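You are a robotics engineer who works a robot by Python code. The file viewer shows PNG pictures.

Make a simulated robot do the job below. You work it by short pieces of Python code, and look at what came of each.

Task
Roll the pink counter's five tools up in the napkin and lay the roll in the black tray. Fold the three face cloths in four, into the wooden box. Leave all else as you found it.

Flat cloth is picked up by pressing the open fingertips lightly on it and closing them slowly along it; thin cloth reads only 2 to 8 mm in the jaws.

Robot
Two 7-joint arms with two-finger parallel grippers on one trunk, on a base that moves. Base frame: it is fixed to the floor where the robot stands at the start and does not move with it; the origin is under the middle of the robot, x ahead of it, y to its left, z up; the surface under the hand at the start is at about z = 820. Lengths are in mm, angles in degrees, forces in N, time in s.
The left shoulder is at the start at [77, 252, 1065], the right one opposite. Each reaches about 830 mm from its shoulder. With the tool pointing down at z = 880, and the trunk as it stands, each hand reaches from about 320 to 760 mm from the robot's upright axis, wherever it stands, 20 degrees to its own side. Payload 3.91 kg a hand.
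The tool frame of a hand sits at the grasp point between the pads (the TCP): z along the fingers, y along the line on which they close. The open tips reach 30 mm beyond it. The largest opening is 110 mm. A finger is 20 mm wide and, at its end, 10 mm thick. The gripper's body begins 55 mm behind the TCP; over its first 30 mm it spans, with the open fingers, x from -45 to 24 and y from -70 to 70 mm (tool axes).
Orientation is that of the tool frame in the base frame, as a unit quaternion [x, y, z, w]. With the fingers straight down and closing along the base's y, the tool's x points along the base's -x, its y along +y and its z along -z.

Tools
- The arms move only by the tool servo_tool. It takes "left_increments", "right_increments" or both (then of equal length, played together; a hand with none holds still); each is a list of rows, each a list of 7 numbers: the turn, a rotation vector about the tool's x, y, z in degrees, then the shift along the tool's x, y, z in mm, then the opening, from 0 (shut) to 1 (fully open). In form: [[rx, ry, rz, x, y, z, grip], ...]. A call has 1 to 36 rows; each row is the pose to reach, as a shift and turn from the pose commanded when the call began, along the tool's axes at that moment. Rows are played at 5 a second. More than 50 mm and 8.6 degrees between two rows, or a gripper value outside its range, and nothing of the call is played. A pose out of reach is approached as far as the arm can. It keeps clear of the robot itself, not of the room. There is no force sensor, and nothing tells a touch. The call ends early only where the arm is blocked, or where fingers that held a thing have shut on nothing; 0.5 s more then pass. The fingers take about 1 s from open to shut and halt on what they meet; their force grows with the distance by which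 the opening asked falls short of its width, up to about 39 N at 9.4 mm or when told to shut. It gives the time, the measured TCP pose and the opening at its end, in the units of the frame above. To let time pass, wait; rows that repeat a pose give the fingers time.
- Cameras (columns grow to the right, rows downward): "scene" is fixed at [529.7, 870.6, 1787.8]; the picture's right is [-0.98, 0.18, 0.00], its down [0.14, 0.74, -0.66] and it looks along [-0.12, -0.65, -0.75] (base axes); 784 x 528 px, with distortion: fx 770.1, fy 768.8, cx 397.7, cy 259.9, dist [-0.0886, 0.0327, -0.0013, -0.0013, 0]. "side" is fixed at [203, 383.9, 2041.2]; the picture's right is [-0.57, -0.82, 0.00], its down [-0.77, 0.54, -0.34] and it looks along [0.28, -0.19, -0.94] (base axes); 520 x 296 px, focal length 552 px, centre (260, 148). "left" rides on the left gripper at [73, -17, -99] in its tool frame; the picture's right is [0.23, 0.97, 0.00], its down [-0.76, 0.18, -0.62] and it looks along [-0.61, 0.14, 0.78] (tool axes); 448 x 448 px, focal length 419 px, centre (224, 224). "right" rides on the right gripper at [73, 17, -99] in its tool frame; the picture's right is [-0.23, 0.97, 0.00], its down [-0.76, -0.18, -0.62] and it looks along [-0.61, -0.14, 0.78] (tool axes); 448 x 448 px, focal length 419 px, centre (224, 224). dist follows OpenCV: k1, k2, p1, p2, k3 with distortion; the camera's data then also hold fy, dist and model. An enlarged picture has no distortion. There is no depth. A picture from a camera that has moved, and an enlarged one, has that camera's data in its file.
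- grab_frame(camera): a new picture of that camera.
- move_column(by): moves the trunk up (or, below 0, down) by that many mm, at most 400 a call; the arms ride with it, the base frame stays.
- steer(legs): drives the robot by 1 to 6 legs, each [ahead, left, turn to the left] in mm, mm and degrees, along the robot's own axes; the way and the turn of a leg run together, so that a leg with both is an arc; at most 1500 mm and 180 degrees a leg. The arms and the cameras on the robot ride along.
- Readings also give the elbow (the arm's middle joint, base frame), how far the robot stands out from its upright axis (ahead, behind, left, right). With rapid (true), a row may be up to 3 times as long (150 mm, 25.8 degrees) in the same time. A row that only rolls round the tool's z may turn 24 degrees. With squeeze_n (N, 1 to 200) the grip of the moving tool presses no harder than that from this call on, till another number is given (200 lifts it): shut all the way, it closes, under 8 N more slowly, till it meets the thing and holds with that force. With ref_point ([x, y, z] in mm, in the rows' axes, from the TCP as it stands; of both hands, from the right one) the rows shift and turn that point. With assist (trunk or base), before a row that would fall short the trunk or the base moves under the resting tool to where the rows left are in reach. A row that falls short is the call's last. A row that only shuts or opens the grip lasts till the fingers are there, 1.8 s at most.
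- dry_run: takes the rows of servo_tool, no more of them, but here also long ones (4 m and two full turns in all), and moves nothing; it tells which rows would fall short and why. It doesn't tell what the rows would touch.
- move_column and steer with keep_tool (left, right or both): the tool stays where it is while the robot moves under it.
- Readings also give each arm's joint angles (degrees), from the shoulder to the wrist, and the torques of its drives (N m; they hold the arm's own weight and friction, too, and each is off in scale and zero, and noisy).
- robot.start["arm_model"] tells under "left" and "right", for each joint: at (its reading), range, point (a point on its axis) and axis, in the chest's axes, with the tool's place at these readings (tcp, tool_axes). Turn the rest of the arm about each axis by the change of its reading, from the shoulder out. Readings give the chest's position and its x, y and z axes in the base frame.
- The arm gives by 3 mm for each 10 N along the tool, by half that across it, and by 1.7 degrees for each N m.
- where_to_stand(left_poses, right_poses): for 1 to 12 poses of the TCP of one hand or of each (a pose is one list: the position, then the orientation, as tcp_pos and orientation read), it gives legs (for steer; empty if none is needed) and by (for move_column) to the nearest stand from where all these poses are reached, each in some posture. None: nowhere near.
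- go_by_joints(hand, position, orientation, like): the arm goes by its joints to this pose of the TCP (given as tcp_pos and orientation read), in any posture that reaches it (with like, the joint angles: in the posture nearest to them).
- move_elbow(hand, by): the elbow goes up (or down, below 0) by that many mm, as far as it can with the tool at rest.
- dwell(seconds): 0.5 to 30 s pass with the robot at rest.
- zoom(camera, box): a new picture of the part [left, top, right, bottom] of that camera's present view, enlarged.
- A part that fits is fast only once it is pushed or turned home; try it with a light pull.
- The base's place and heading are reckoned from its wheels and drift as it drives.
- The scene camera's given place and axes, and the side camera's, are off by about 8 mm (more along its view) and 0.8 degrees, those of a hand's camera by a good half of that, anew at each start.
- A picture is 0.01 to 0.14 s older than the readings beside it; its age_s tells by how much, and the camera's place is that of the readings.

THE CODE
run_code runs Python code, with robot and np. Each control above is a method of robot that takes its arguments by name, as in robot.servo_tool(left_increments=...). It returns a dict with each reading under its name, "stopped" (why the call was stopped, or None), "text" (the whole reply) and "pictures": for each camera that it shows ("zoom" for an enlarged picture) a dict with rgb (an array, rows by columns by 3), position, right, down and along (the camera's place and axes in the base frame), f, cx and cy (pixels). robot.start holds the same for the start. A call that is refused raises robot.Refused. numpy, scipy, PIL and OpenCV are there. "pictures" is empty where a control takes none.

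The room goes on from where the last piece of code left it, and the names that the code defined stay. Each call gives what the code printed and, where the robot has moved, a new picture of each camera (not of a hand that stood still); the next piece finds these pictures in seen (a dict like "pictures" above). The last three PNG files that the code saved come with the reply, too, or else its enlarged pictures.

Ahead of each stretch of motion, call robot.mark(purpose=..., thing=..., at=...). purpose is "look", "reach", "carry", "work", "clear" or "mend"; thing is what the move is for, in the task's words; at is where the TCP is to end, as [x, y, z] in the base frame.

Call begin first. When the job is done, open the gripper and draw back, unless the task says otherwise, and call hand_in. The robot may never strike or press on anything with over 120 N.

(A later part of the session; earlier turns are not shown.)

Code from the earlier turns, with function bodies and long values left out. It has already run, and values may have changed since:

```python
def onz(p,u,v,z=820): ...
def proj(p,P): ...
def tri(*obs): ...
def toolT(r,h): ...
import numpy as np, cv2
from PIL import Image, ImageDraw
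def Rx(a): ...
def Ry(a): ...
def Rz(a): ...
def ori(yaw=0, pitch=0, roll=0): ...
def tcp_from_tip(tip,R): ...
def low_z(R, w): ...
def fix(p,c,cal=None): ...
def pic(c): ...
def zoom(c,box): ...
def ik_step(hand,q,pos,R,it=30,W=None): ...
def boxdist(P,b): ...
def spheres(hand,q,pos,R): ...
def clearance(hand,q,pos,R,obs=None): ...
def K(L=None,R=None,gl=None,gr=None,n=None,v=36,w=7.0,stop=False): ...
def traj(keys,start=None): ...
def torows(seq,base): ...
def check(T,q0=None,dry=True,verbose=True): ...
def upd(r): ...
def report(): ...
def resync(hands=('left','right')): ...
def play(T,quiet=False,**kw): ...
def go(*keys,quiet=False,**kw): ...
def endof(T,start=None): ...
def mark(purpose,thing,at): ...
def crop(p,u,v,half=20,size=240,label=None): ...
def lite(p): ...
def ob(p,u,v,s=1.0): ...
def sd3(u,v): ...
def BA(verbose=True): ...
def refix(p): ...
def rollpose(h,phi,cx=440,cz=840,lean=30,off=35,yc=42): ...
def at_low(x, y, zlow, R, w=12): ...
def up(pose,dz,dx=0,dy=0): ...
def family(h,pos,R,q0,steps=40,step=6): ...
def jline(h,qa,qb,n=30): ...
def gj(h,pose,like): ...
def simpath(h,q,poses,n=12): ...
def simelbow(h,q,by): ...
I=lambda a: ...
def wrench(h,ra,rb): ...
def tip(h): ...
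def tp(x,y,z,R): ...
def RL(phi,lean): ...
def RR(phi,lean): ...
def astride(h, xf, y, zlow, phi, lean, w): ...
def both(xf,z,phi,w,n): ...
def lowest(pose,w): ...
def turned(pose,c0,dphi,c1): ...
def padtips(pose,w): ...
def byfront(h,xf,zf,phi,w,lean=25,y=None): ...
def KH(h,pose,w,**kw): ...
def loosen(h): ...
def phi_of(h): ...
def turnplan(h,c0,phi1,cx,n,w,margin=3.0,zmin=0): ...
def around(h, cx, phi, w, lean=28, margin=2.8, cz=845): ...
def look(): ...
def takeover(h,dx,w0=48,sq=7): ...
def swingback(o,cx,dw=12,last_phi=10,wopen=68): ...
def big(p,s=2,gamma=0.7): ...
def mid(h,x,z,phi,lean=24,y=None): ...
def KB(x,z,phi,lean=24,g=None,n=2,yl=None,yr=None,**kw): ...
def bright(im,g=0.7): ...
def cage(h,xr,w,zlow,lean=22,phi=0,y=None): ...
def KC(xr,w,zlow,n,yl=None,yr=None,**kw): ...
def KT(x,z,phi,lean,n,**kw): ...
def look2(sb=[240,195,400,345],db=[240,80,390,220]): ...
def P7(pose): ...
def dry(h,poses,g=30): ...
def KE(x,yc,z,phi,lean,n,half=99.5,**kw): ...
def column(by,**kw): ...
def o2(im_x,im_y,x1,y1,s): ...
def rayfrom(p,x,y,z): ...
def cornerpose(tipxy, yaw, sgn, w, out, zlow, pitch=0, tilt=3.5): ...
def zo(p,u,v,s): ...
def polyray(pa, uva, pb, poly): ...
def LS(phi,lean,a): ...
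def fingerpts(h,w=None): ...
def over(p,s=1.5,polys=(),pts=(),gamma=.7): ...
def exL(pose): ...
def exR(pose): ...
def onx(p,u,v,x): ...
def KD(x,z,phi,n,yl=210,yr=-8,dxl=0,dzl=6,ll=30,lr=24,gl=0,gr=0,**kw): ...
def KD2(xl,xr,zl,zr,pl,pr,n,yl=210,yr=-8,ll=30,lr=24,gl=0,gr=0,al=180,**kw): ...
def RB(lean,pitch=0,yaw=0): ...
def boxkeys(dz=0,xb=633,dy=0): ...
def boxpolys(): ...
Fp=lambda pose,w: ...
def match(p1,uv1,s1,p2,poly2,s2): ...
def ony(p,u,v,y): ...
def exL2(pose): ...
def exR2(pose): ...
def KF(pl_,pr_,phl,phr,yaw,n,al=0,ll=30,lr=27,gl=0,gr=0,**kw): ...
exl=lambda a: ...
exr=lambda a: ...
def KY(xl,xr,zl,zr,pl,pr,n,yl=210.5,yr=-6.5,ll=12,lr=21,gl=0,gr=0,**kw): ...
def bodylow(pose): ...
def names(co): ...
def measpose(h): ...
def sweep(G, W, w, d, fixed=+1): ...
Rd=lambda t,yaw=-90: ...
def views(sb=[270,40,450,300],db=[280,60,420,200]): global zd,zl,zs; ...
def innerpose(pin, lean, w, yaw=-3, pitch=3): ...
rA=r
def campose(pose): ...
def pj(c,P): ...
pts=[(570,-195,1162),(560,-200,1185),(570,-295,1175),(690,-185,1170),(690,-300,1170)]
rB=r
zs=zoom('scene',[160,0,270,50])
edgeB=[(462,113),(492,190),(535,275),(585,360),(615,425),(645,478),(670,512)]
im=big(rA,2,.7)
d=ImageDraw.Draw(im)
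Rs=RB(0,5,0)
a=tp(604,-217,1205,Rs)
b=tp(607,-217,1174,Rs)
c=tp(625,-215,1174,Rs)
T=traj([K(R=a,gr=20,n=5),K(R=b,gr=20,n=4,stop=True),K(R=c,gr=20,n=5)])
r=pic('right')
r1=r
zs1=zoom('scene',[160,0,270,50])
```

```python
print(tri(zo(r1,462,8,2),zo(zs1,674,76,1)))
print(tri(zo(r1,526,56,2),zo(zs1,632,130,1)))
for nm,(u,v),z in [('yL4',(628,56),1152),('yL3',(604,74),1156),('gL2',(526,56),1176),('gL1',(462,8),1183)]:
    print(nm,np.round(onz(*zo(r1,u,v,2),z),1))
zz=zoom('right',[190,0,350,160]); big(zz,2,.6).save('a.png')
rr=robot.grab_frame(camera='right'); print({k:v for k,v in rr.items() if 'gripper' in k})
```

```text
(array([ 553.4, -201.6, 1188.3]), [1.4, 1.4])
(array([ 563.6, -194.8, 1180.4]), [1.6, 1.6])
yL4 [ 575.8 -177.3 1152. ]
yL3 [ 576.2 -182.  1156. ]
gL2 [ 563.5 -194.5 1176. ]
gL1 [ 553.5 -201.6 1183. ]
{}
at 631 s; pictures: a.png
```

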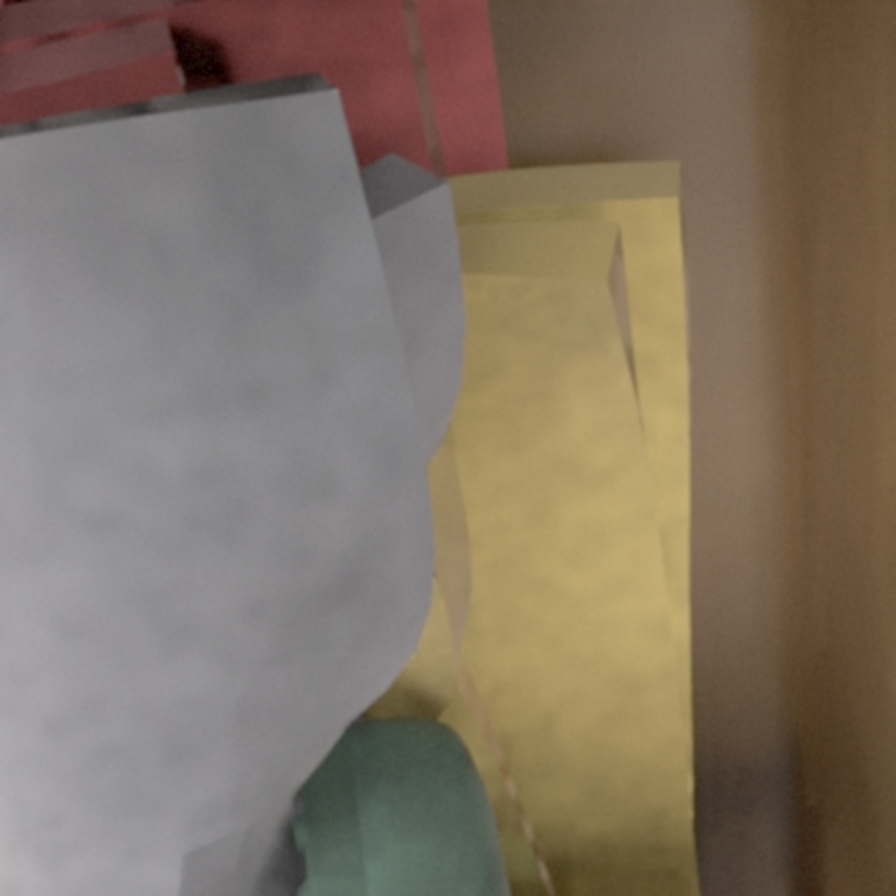

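```python
c=tp(621,-216,1175,Rs)
mark('mend','grey face cloth',c[0])
play(traj([K(R=c,gr=20,n=4)]))
r=pic('right'); r2=r; zs2=zoom('scene',[160,0,270,50])
big(r,2,.7).save('a.png'); big(zs2,1,.7).save('b.png')
zz=zoom('right',[170,0,330,160]); zz2=zz; big(zz,2,.6).save('c.png')
```

```text
left tcp [394.8 365.6 971.3] err [-1.5 -0.6  0.4] rot [0.2 0.1 0.3] w 40.8 q [82, 83, -90, 103, 131, -54, -96] elb [92, 578, 1210]
right tcp [ 617.5 -215.9 1203.9] err [-0.9  0.1 -1. ] rot [-0.3  0.1 -0.1] w 20.7 q [125, 21, -105, 53, -72, 92, -150] elb [326, -345, 1347]
t 632.4 chest [5.0, 0.1, 1239.9] stopped None
at 633 s; pictures: scene, right, side, a.png, b.png, c.png
```

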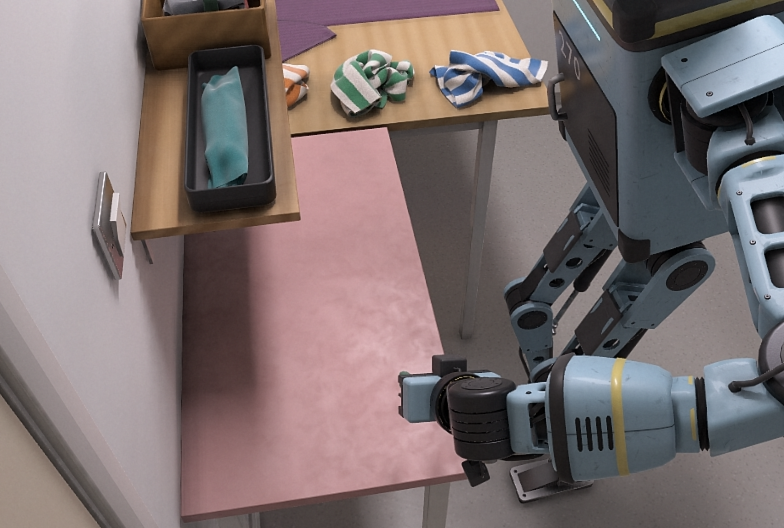

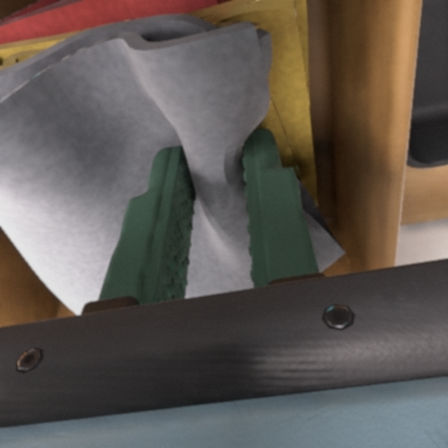

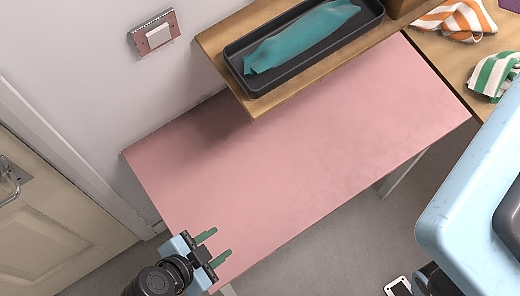

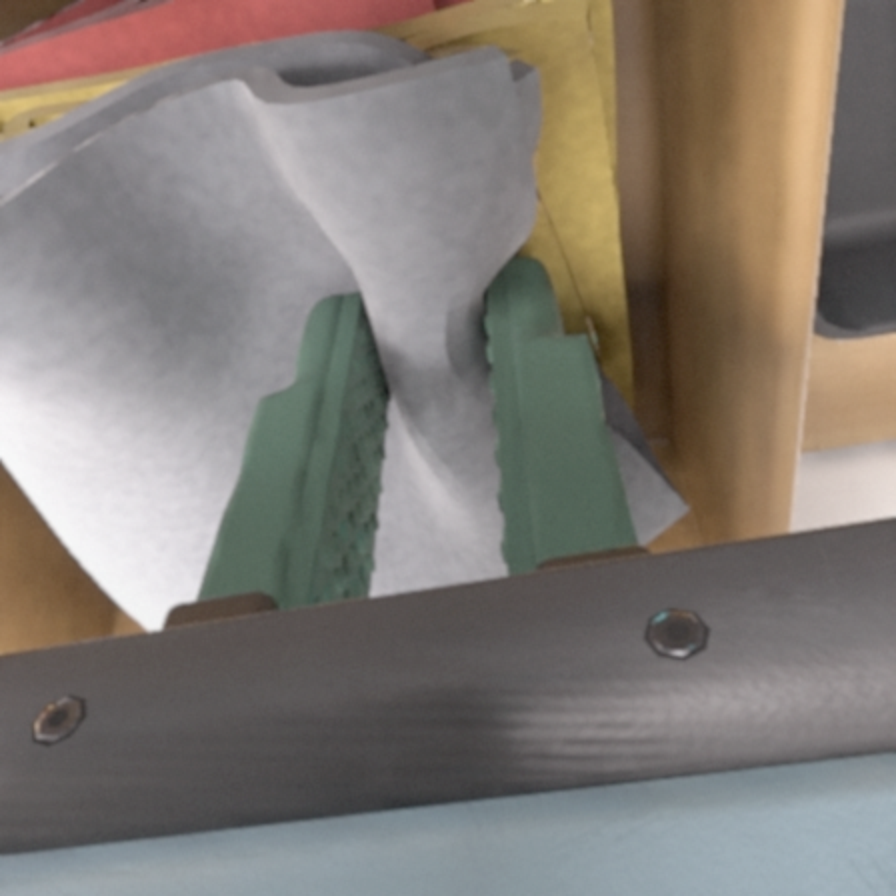

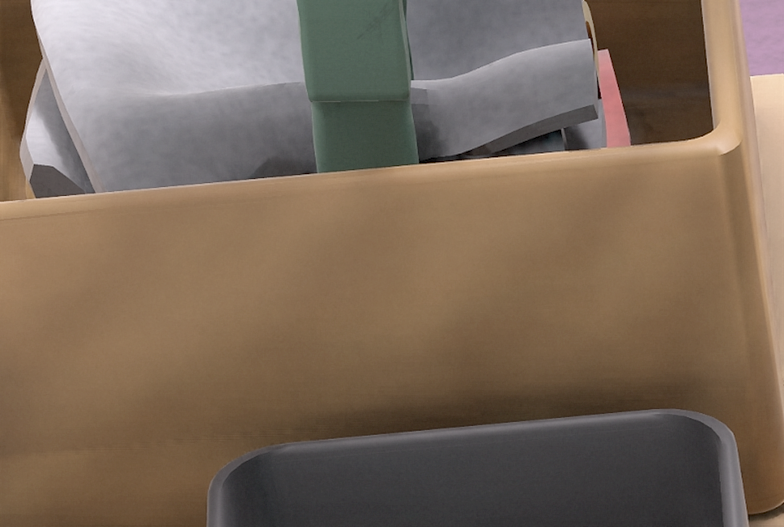

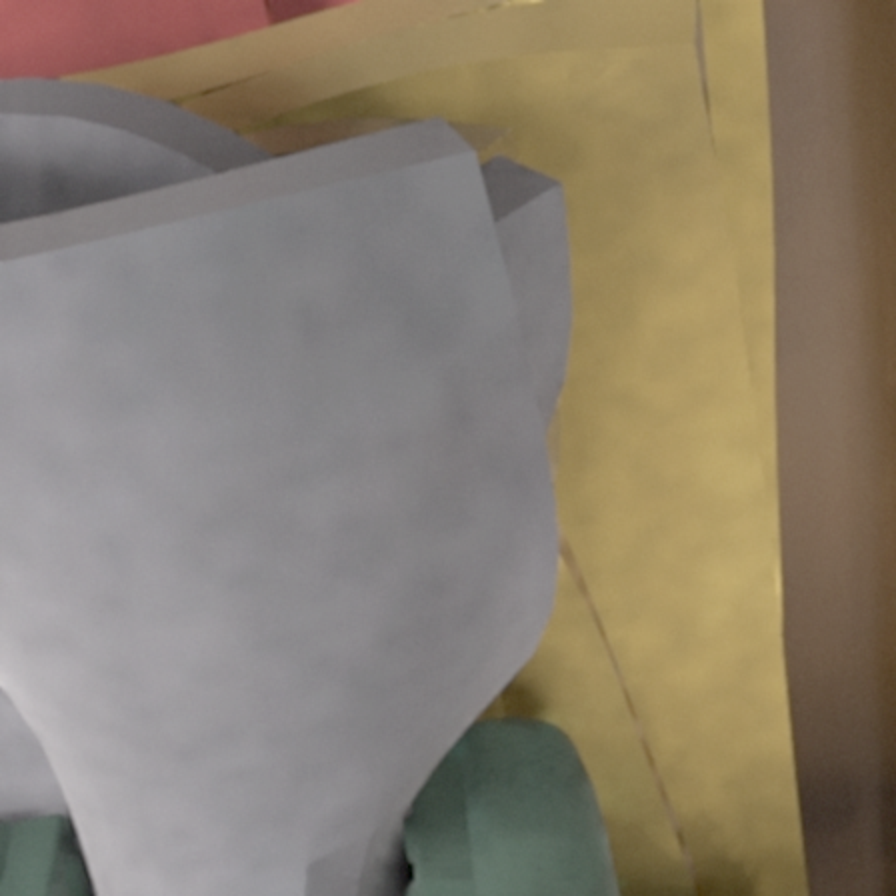

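```python
d1=tp(621,-216,1177,Rs); d2=tp(621,-216,1212,Rs)
v=tp(570,-195,1243,RB(-20,-5,-10))
T1=traj([K(R=d1,gr=34,n=3),K(R=d1,gr=34,n=1)])
mark('clear','grey face cloth',v[0])
T=traj([K(R=d1,gr=34,n=3,stop=True),K(R=d2,gr=38,n=4),K(R=v,gr=95,n=6)])
for q in T['right']:
    F=Fp(q[:2],q[2]); print(np.round(np.mean(F[0][2:],0),1),np.round(np.mean(F[1][2:],0),1),round(q[2],1),bodylow(q[:2]))
check(T,dry=False)
play(T)
r=pic('right'); rC=r; zC=zoom('right',[190,0,350,160]); zs3=zoom('scene',[160,0,270,50])
big(r,2,.7).save('a.png'); big(zC,2,.55).save('b.png'); big(zs3,1,.7).save('c.png')
```

```text
[ 621.  -236.3 1175.7] [ 621.  -195.7 1175.7] 24.7 64.25147817852121
[ 621.  -238.7 1176.6] [ 621.  -193.3 1176.6] 29.3 65.14036706741012
[ 621. -241. 1177.] [ 621. -191. 1177.] 34.0 65.58481151185447
[ 621.  -241.5 1181.3] [ 621.  -190.5 1181.3] 35.0 69.85427631090874
[ 621.  -242.  1191.3] [ 621.  -190.  1191.3] 36.0 79.88671764266564
[ 621.  -242.5 1202.9] [ 621.  -189.5 1202.9] 37.0 91.51820590901707
[ 621. -243. 1212.] [ 621. -189. 1212.] 38.0 100.58481151185447
[ 617.2 -246.4 1219.1] [ 618.1 -182.9 1217.7] 47.5 106.13799325728723
[ 607.4 -247.5 1227.6] [ 610.8 -174.8 1221.8] 57.0 110.38095508169295
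[ 594.  -247.1 1237.1] [ 601.3 -165.9 1224.2] 66.5 114.99747247255164
[ 579.8 -245.9 1246.8] [ 591.5 -157.2 1225.2] 76.0 117.72522385998582
[ 567.6 -245.1 1255.6] [ 583.6 -149.6 1225.1] 85.5 120.73048702655387
[ 560.4 -246.4 1261.7] [ 579.6 -143.6 1224.3] 95.0 122.93450162092381
right 13 rows; ikerr 0.2 q [134, 6, -119, 43, -66, 111, -141] elbow [318, -261, 1394] {}
left tcp [395.2 365.6 971. ] err [-1.1 -0.6  0.1] rot [0.2 0.1 0.3] w 40.8 q [82, 83, -90, 103, 131, -54, -96] elb [92, 578, 1210]
right tcp [ 572.8 -185.3 1269.6] err [ 0.2 -0.1 -1.6] rot [ 0.  -0.1 -0.2] w 94.9 q [132, 7, -112, 44, -72, 113, -140] elb [323, -267, 1386]
t 636.1 chest [5.4, 0.2, 1240.1] stopped None
at 636 s; pictures: scene, right, side, a.png, b.png, c.png
```

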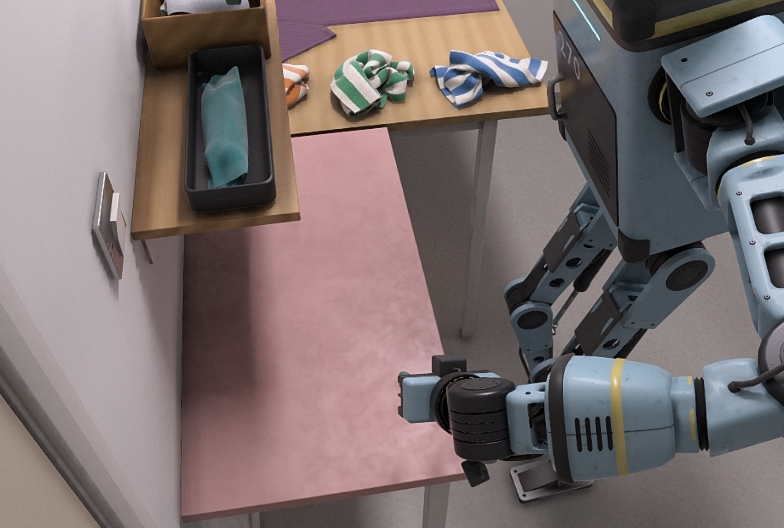

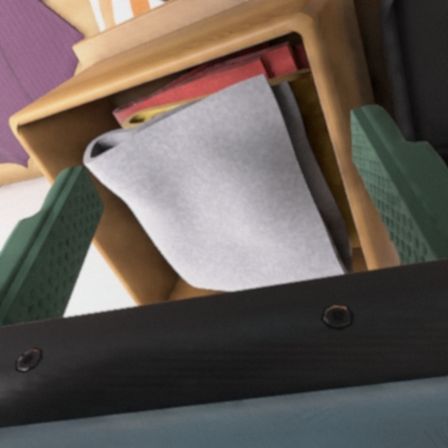

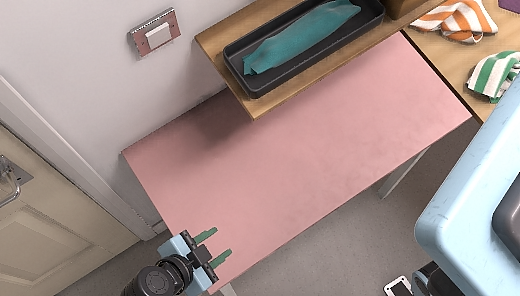

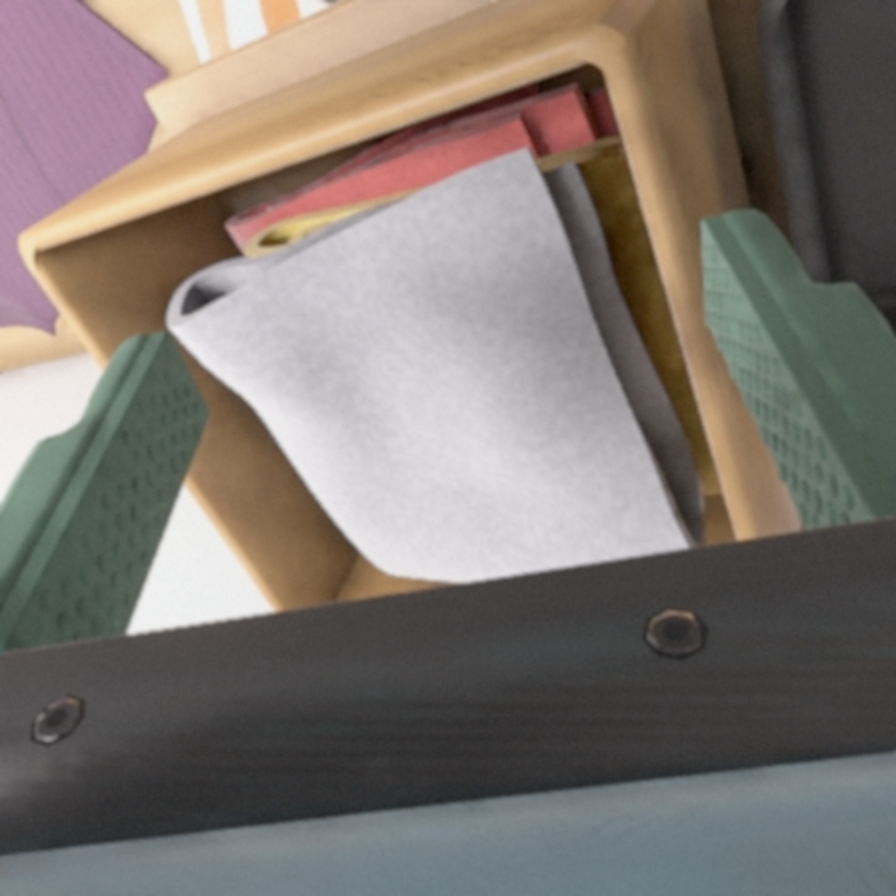

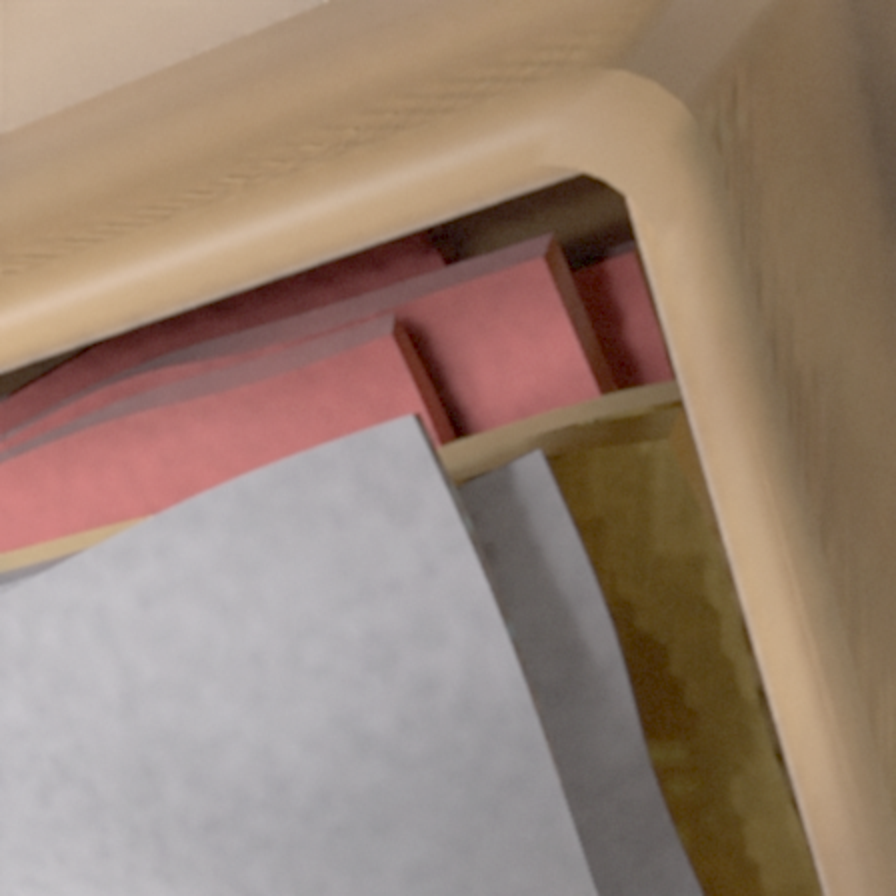

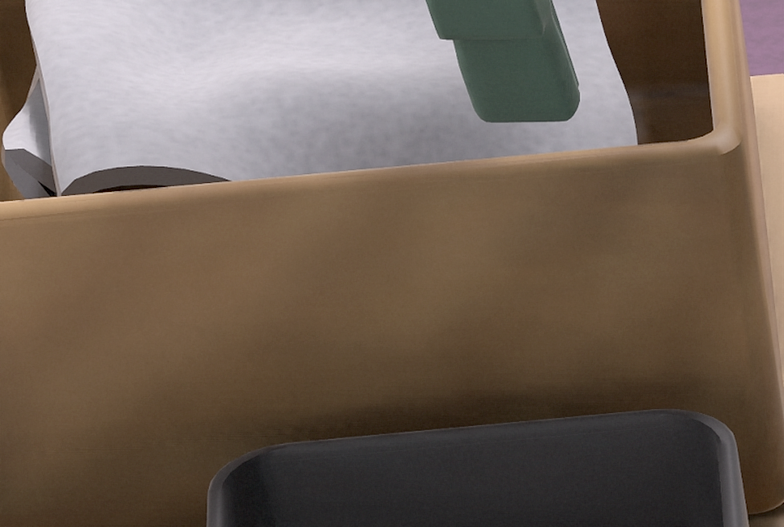

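```python
for nm,(u,v),zs_ in [('gL1',(415,415),(1174,1180)),('gL2',(540,450),(1168,1174))]:
    print(nm,[np.round(onz(*zo(zC,u,v,2),z),1) for z in zs_])
for nm,(u,v),z in [('front fold',(172,322),1192),('far corner',(385,568),1183),('loop end',(692,545),1190)]:
    print(nm,np.round(onz(*zo(rC,u,v,2),z),1))
for args in [((465,-235,1262),(-5,15,0)),((460,-240,1255),(0,25,0)),((470,-240,1262),(0,10,0))]:
    pose=tp(*args[0],RB(*args[1])); c_=campose(pose)
    print(args,np.round(c_['position']),[tuple(int(x) for x in pj(c_,P)) for P in pts])
    T=traj([K(R=pose,gr=100,n=6)]); check(T,dry=False)
```

```text
gL1 [array([ 563.1, -194.4, 1174. ]), array([ 561.5, -192. , 1180. ])]
gL2 [array([ 570.8, -187.3, 1168. ]), array([ 568.9, -185.2, 1174. ])]
front fold [ 574.9 -309.3 1192. ]
far corner [ 688.5 -296.9 1183. ]
loop end [ 677.6 -182.5 1190. ]
((465, -235, 1262), (-5, 15, 0)) [ 361. -209. 1366.] [(321, 155), (316, 171), (178, 188), (339, 255), (213, 267)]
right 6 rows; ikerr 0.1 q [146, 43, -104, 101, -72, 95, -125] elbow [225, -456, 1408] {}
((460, -240, 1255), (0, 25, 0)) [ 339. -223. 1341.] [(311, 127), (309, 147), (169, 173), (327, 215), (205, 237)]
right 6 rows; ikerr 0.0 q [147, 51, -104, 112, -79, 86, -120] elbow [198, -491, 1392] {}
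((470, -240, 1262), (0, 10, 0)) [ 376. -223. 1376.] [(317, 165), (315, 178), (174, 206), (339, 272), (211, 293)]
right 6 rows; ikerr 0.2 q [143, 43, -103, 96, -68, 96, -129] elbow [230, -459, 1399] {}
at 636 s; pictures: none, as the robot has not moved
```

```python
v=tp(472,-235,1260,RB(-4,8,-2))
T=traj([K(R=v,gr=95,n=6,stop=True)])
check(T)
mark('clear','wooden box with the three face cloths',v[0])
play(T)
r=pic('right'); rD=r
zt=zoom('scene',[120,0,340,230]); zq=zoom('side',[200,0,440,130])
big(r,2,.7).save('a.png'); big(zt,1.5,.8).save('b.png'); big(zq,1.7,.8).save('c.png')
```

```text
right 6 rows; ikerr 0.1 q [143, 40, -104, 94, -68, 99, -127] elbow [240, -442, 1407] {}
dry: every row is in reach
left tcp [395.3 365.5 971. ] err [-1.  -0.7  0.1] rot [0.2 0.1 0.3] w 40.8 q [82, 83, -90, 103, 131, -54, -96] elb [92, 578, 1209]
right tcp [ 467.6 -233.1 1288.3] err [-0.2 -0.3 -1.3] rot [-0.1 -0.2  0.1] w 94.9 q [147, 39, -110, 94, -66, 96, -128] elb [232, -439, 1419]
t 637.7 chest [6.2, -0.0, 1239.3] stopped None
at 638 s; pictures: scene, right, side, a.png, b.png, c.png
```

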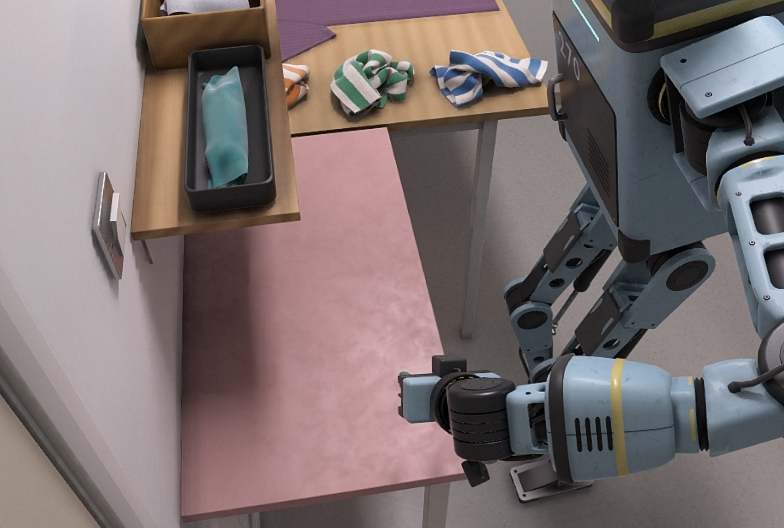

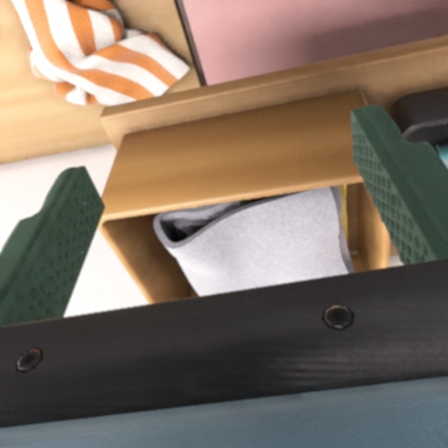

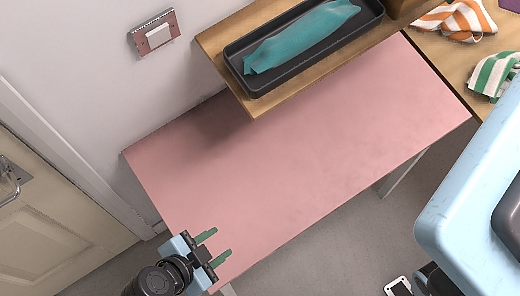

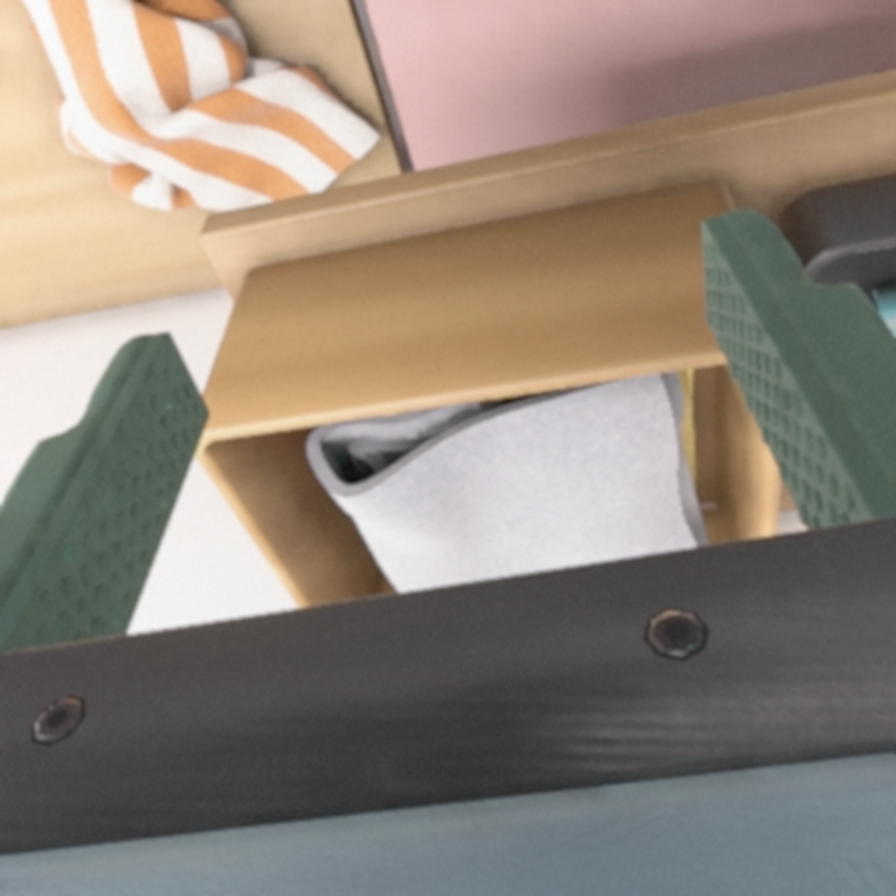

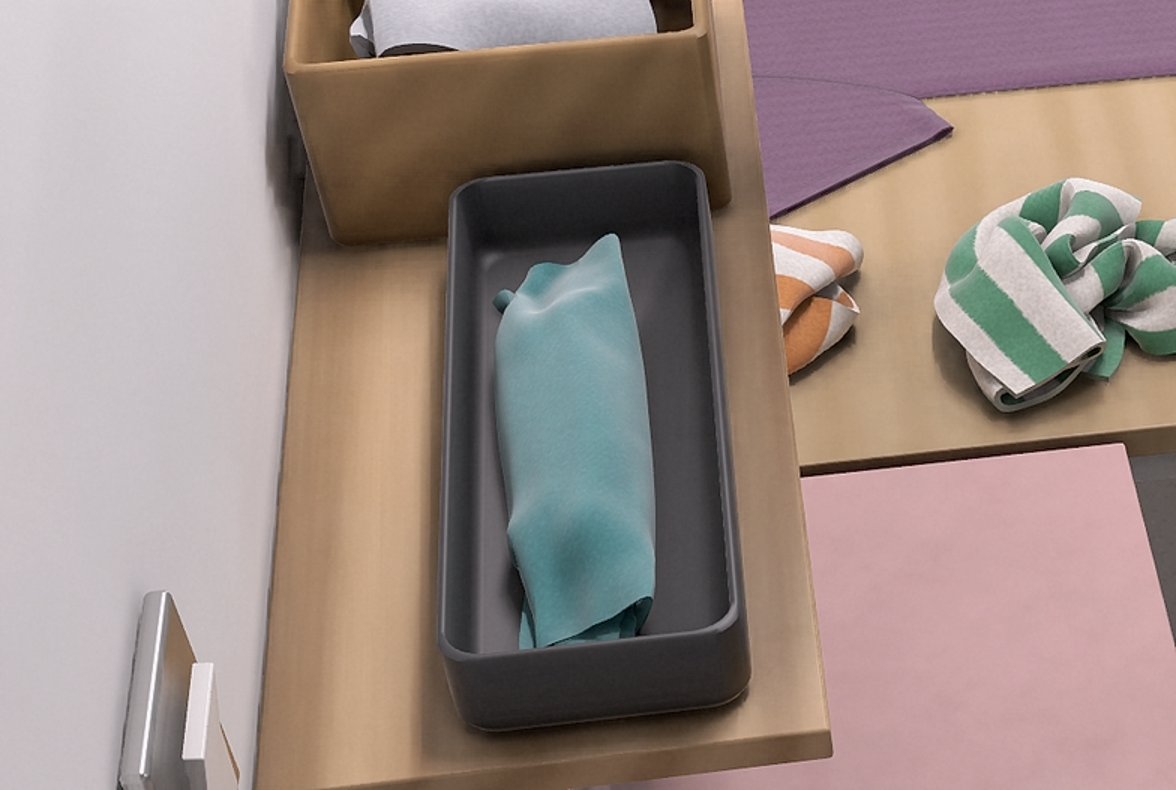

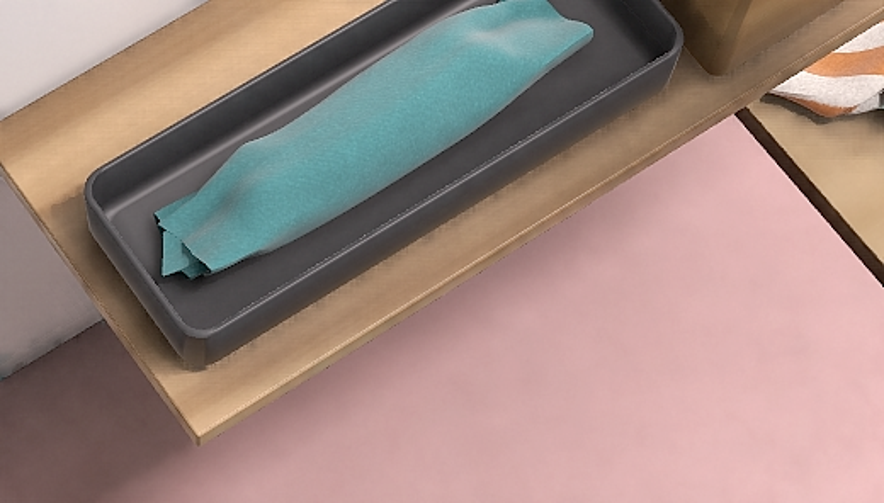

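Request:
hand_in()

```text
Handed in.
```

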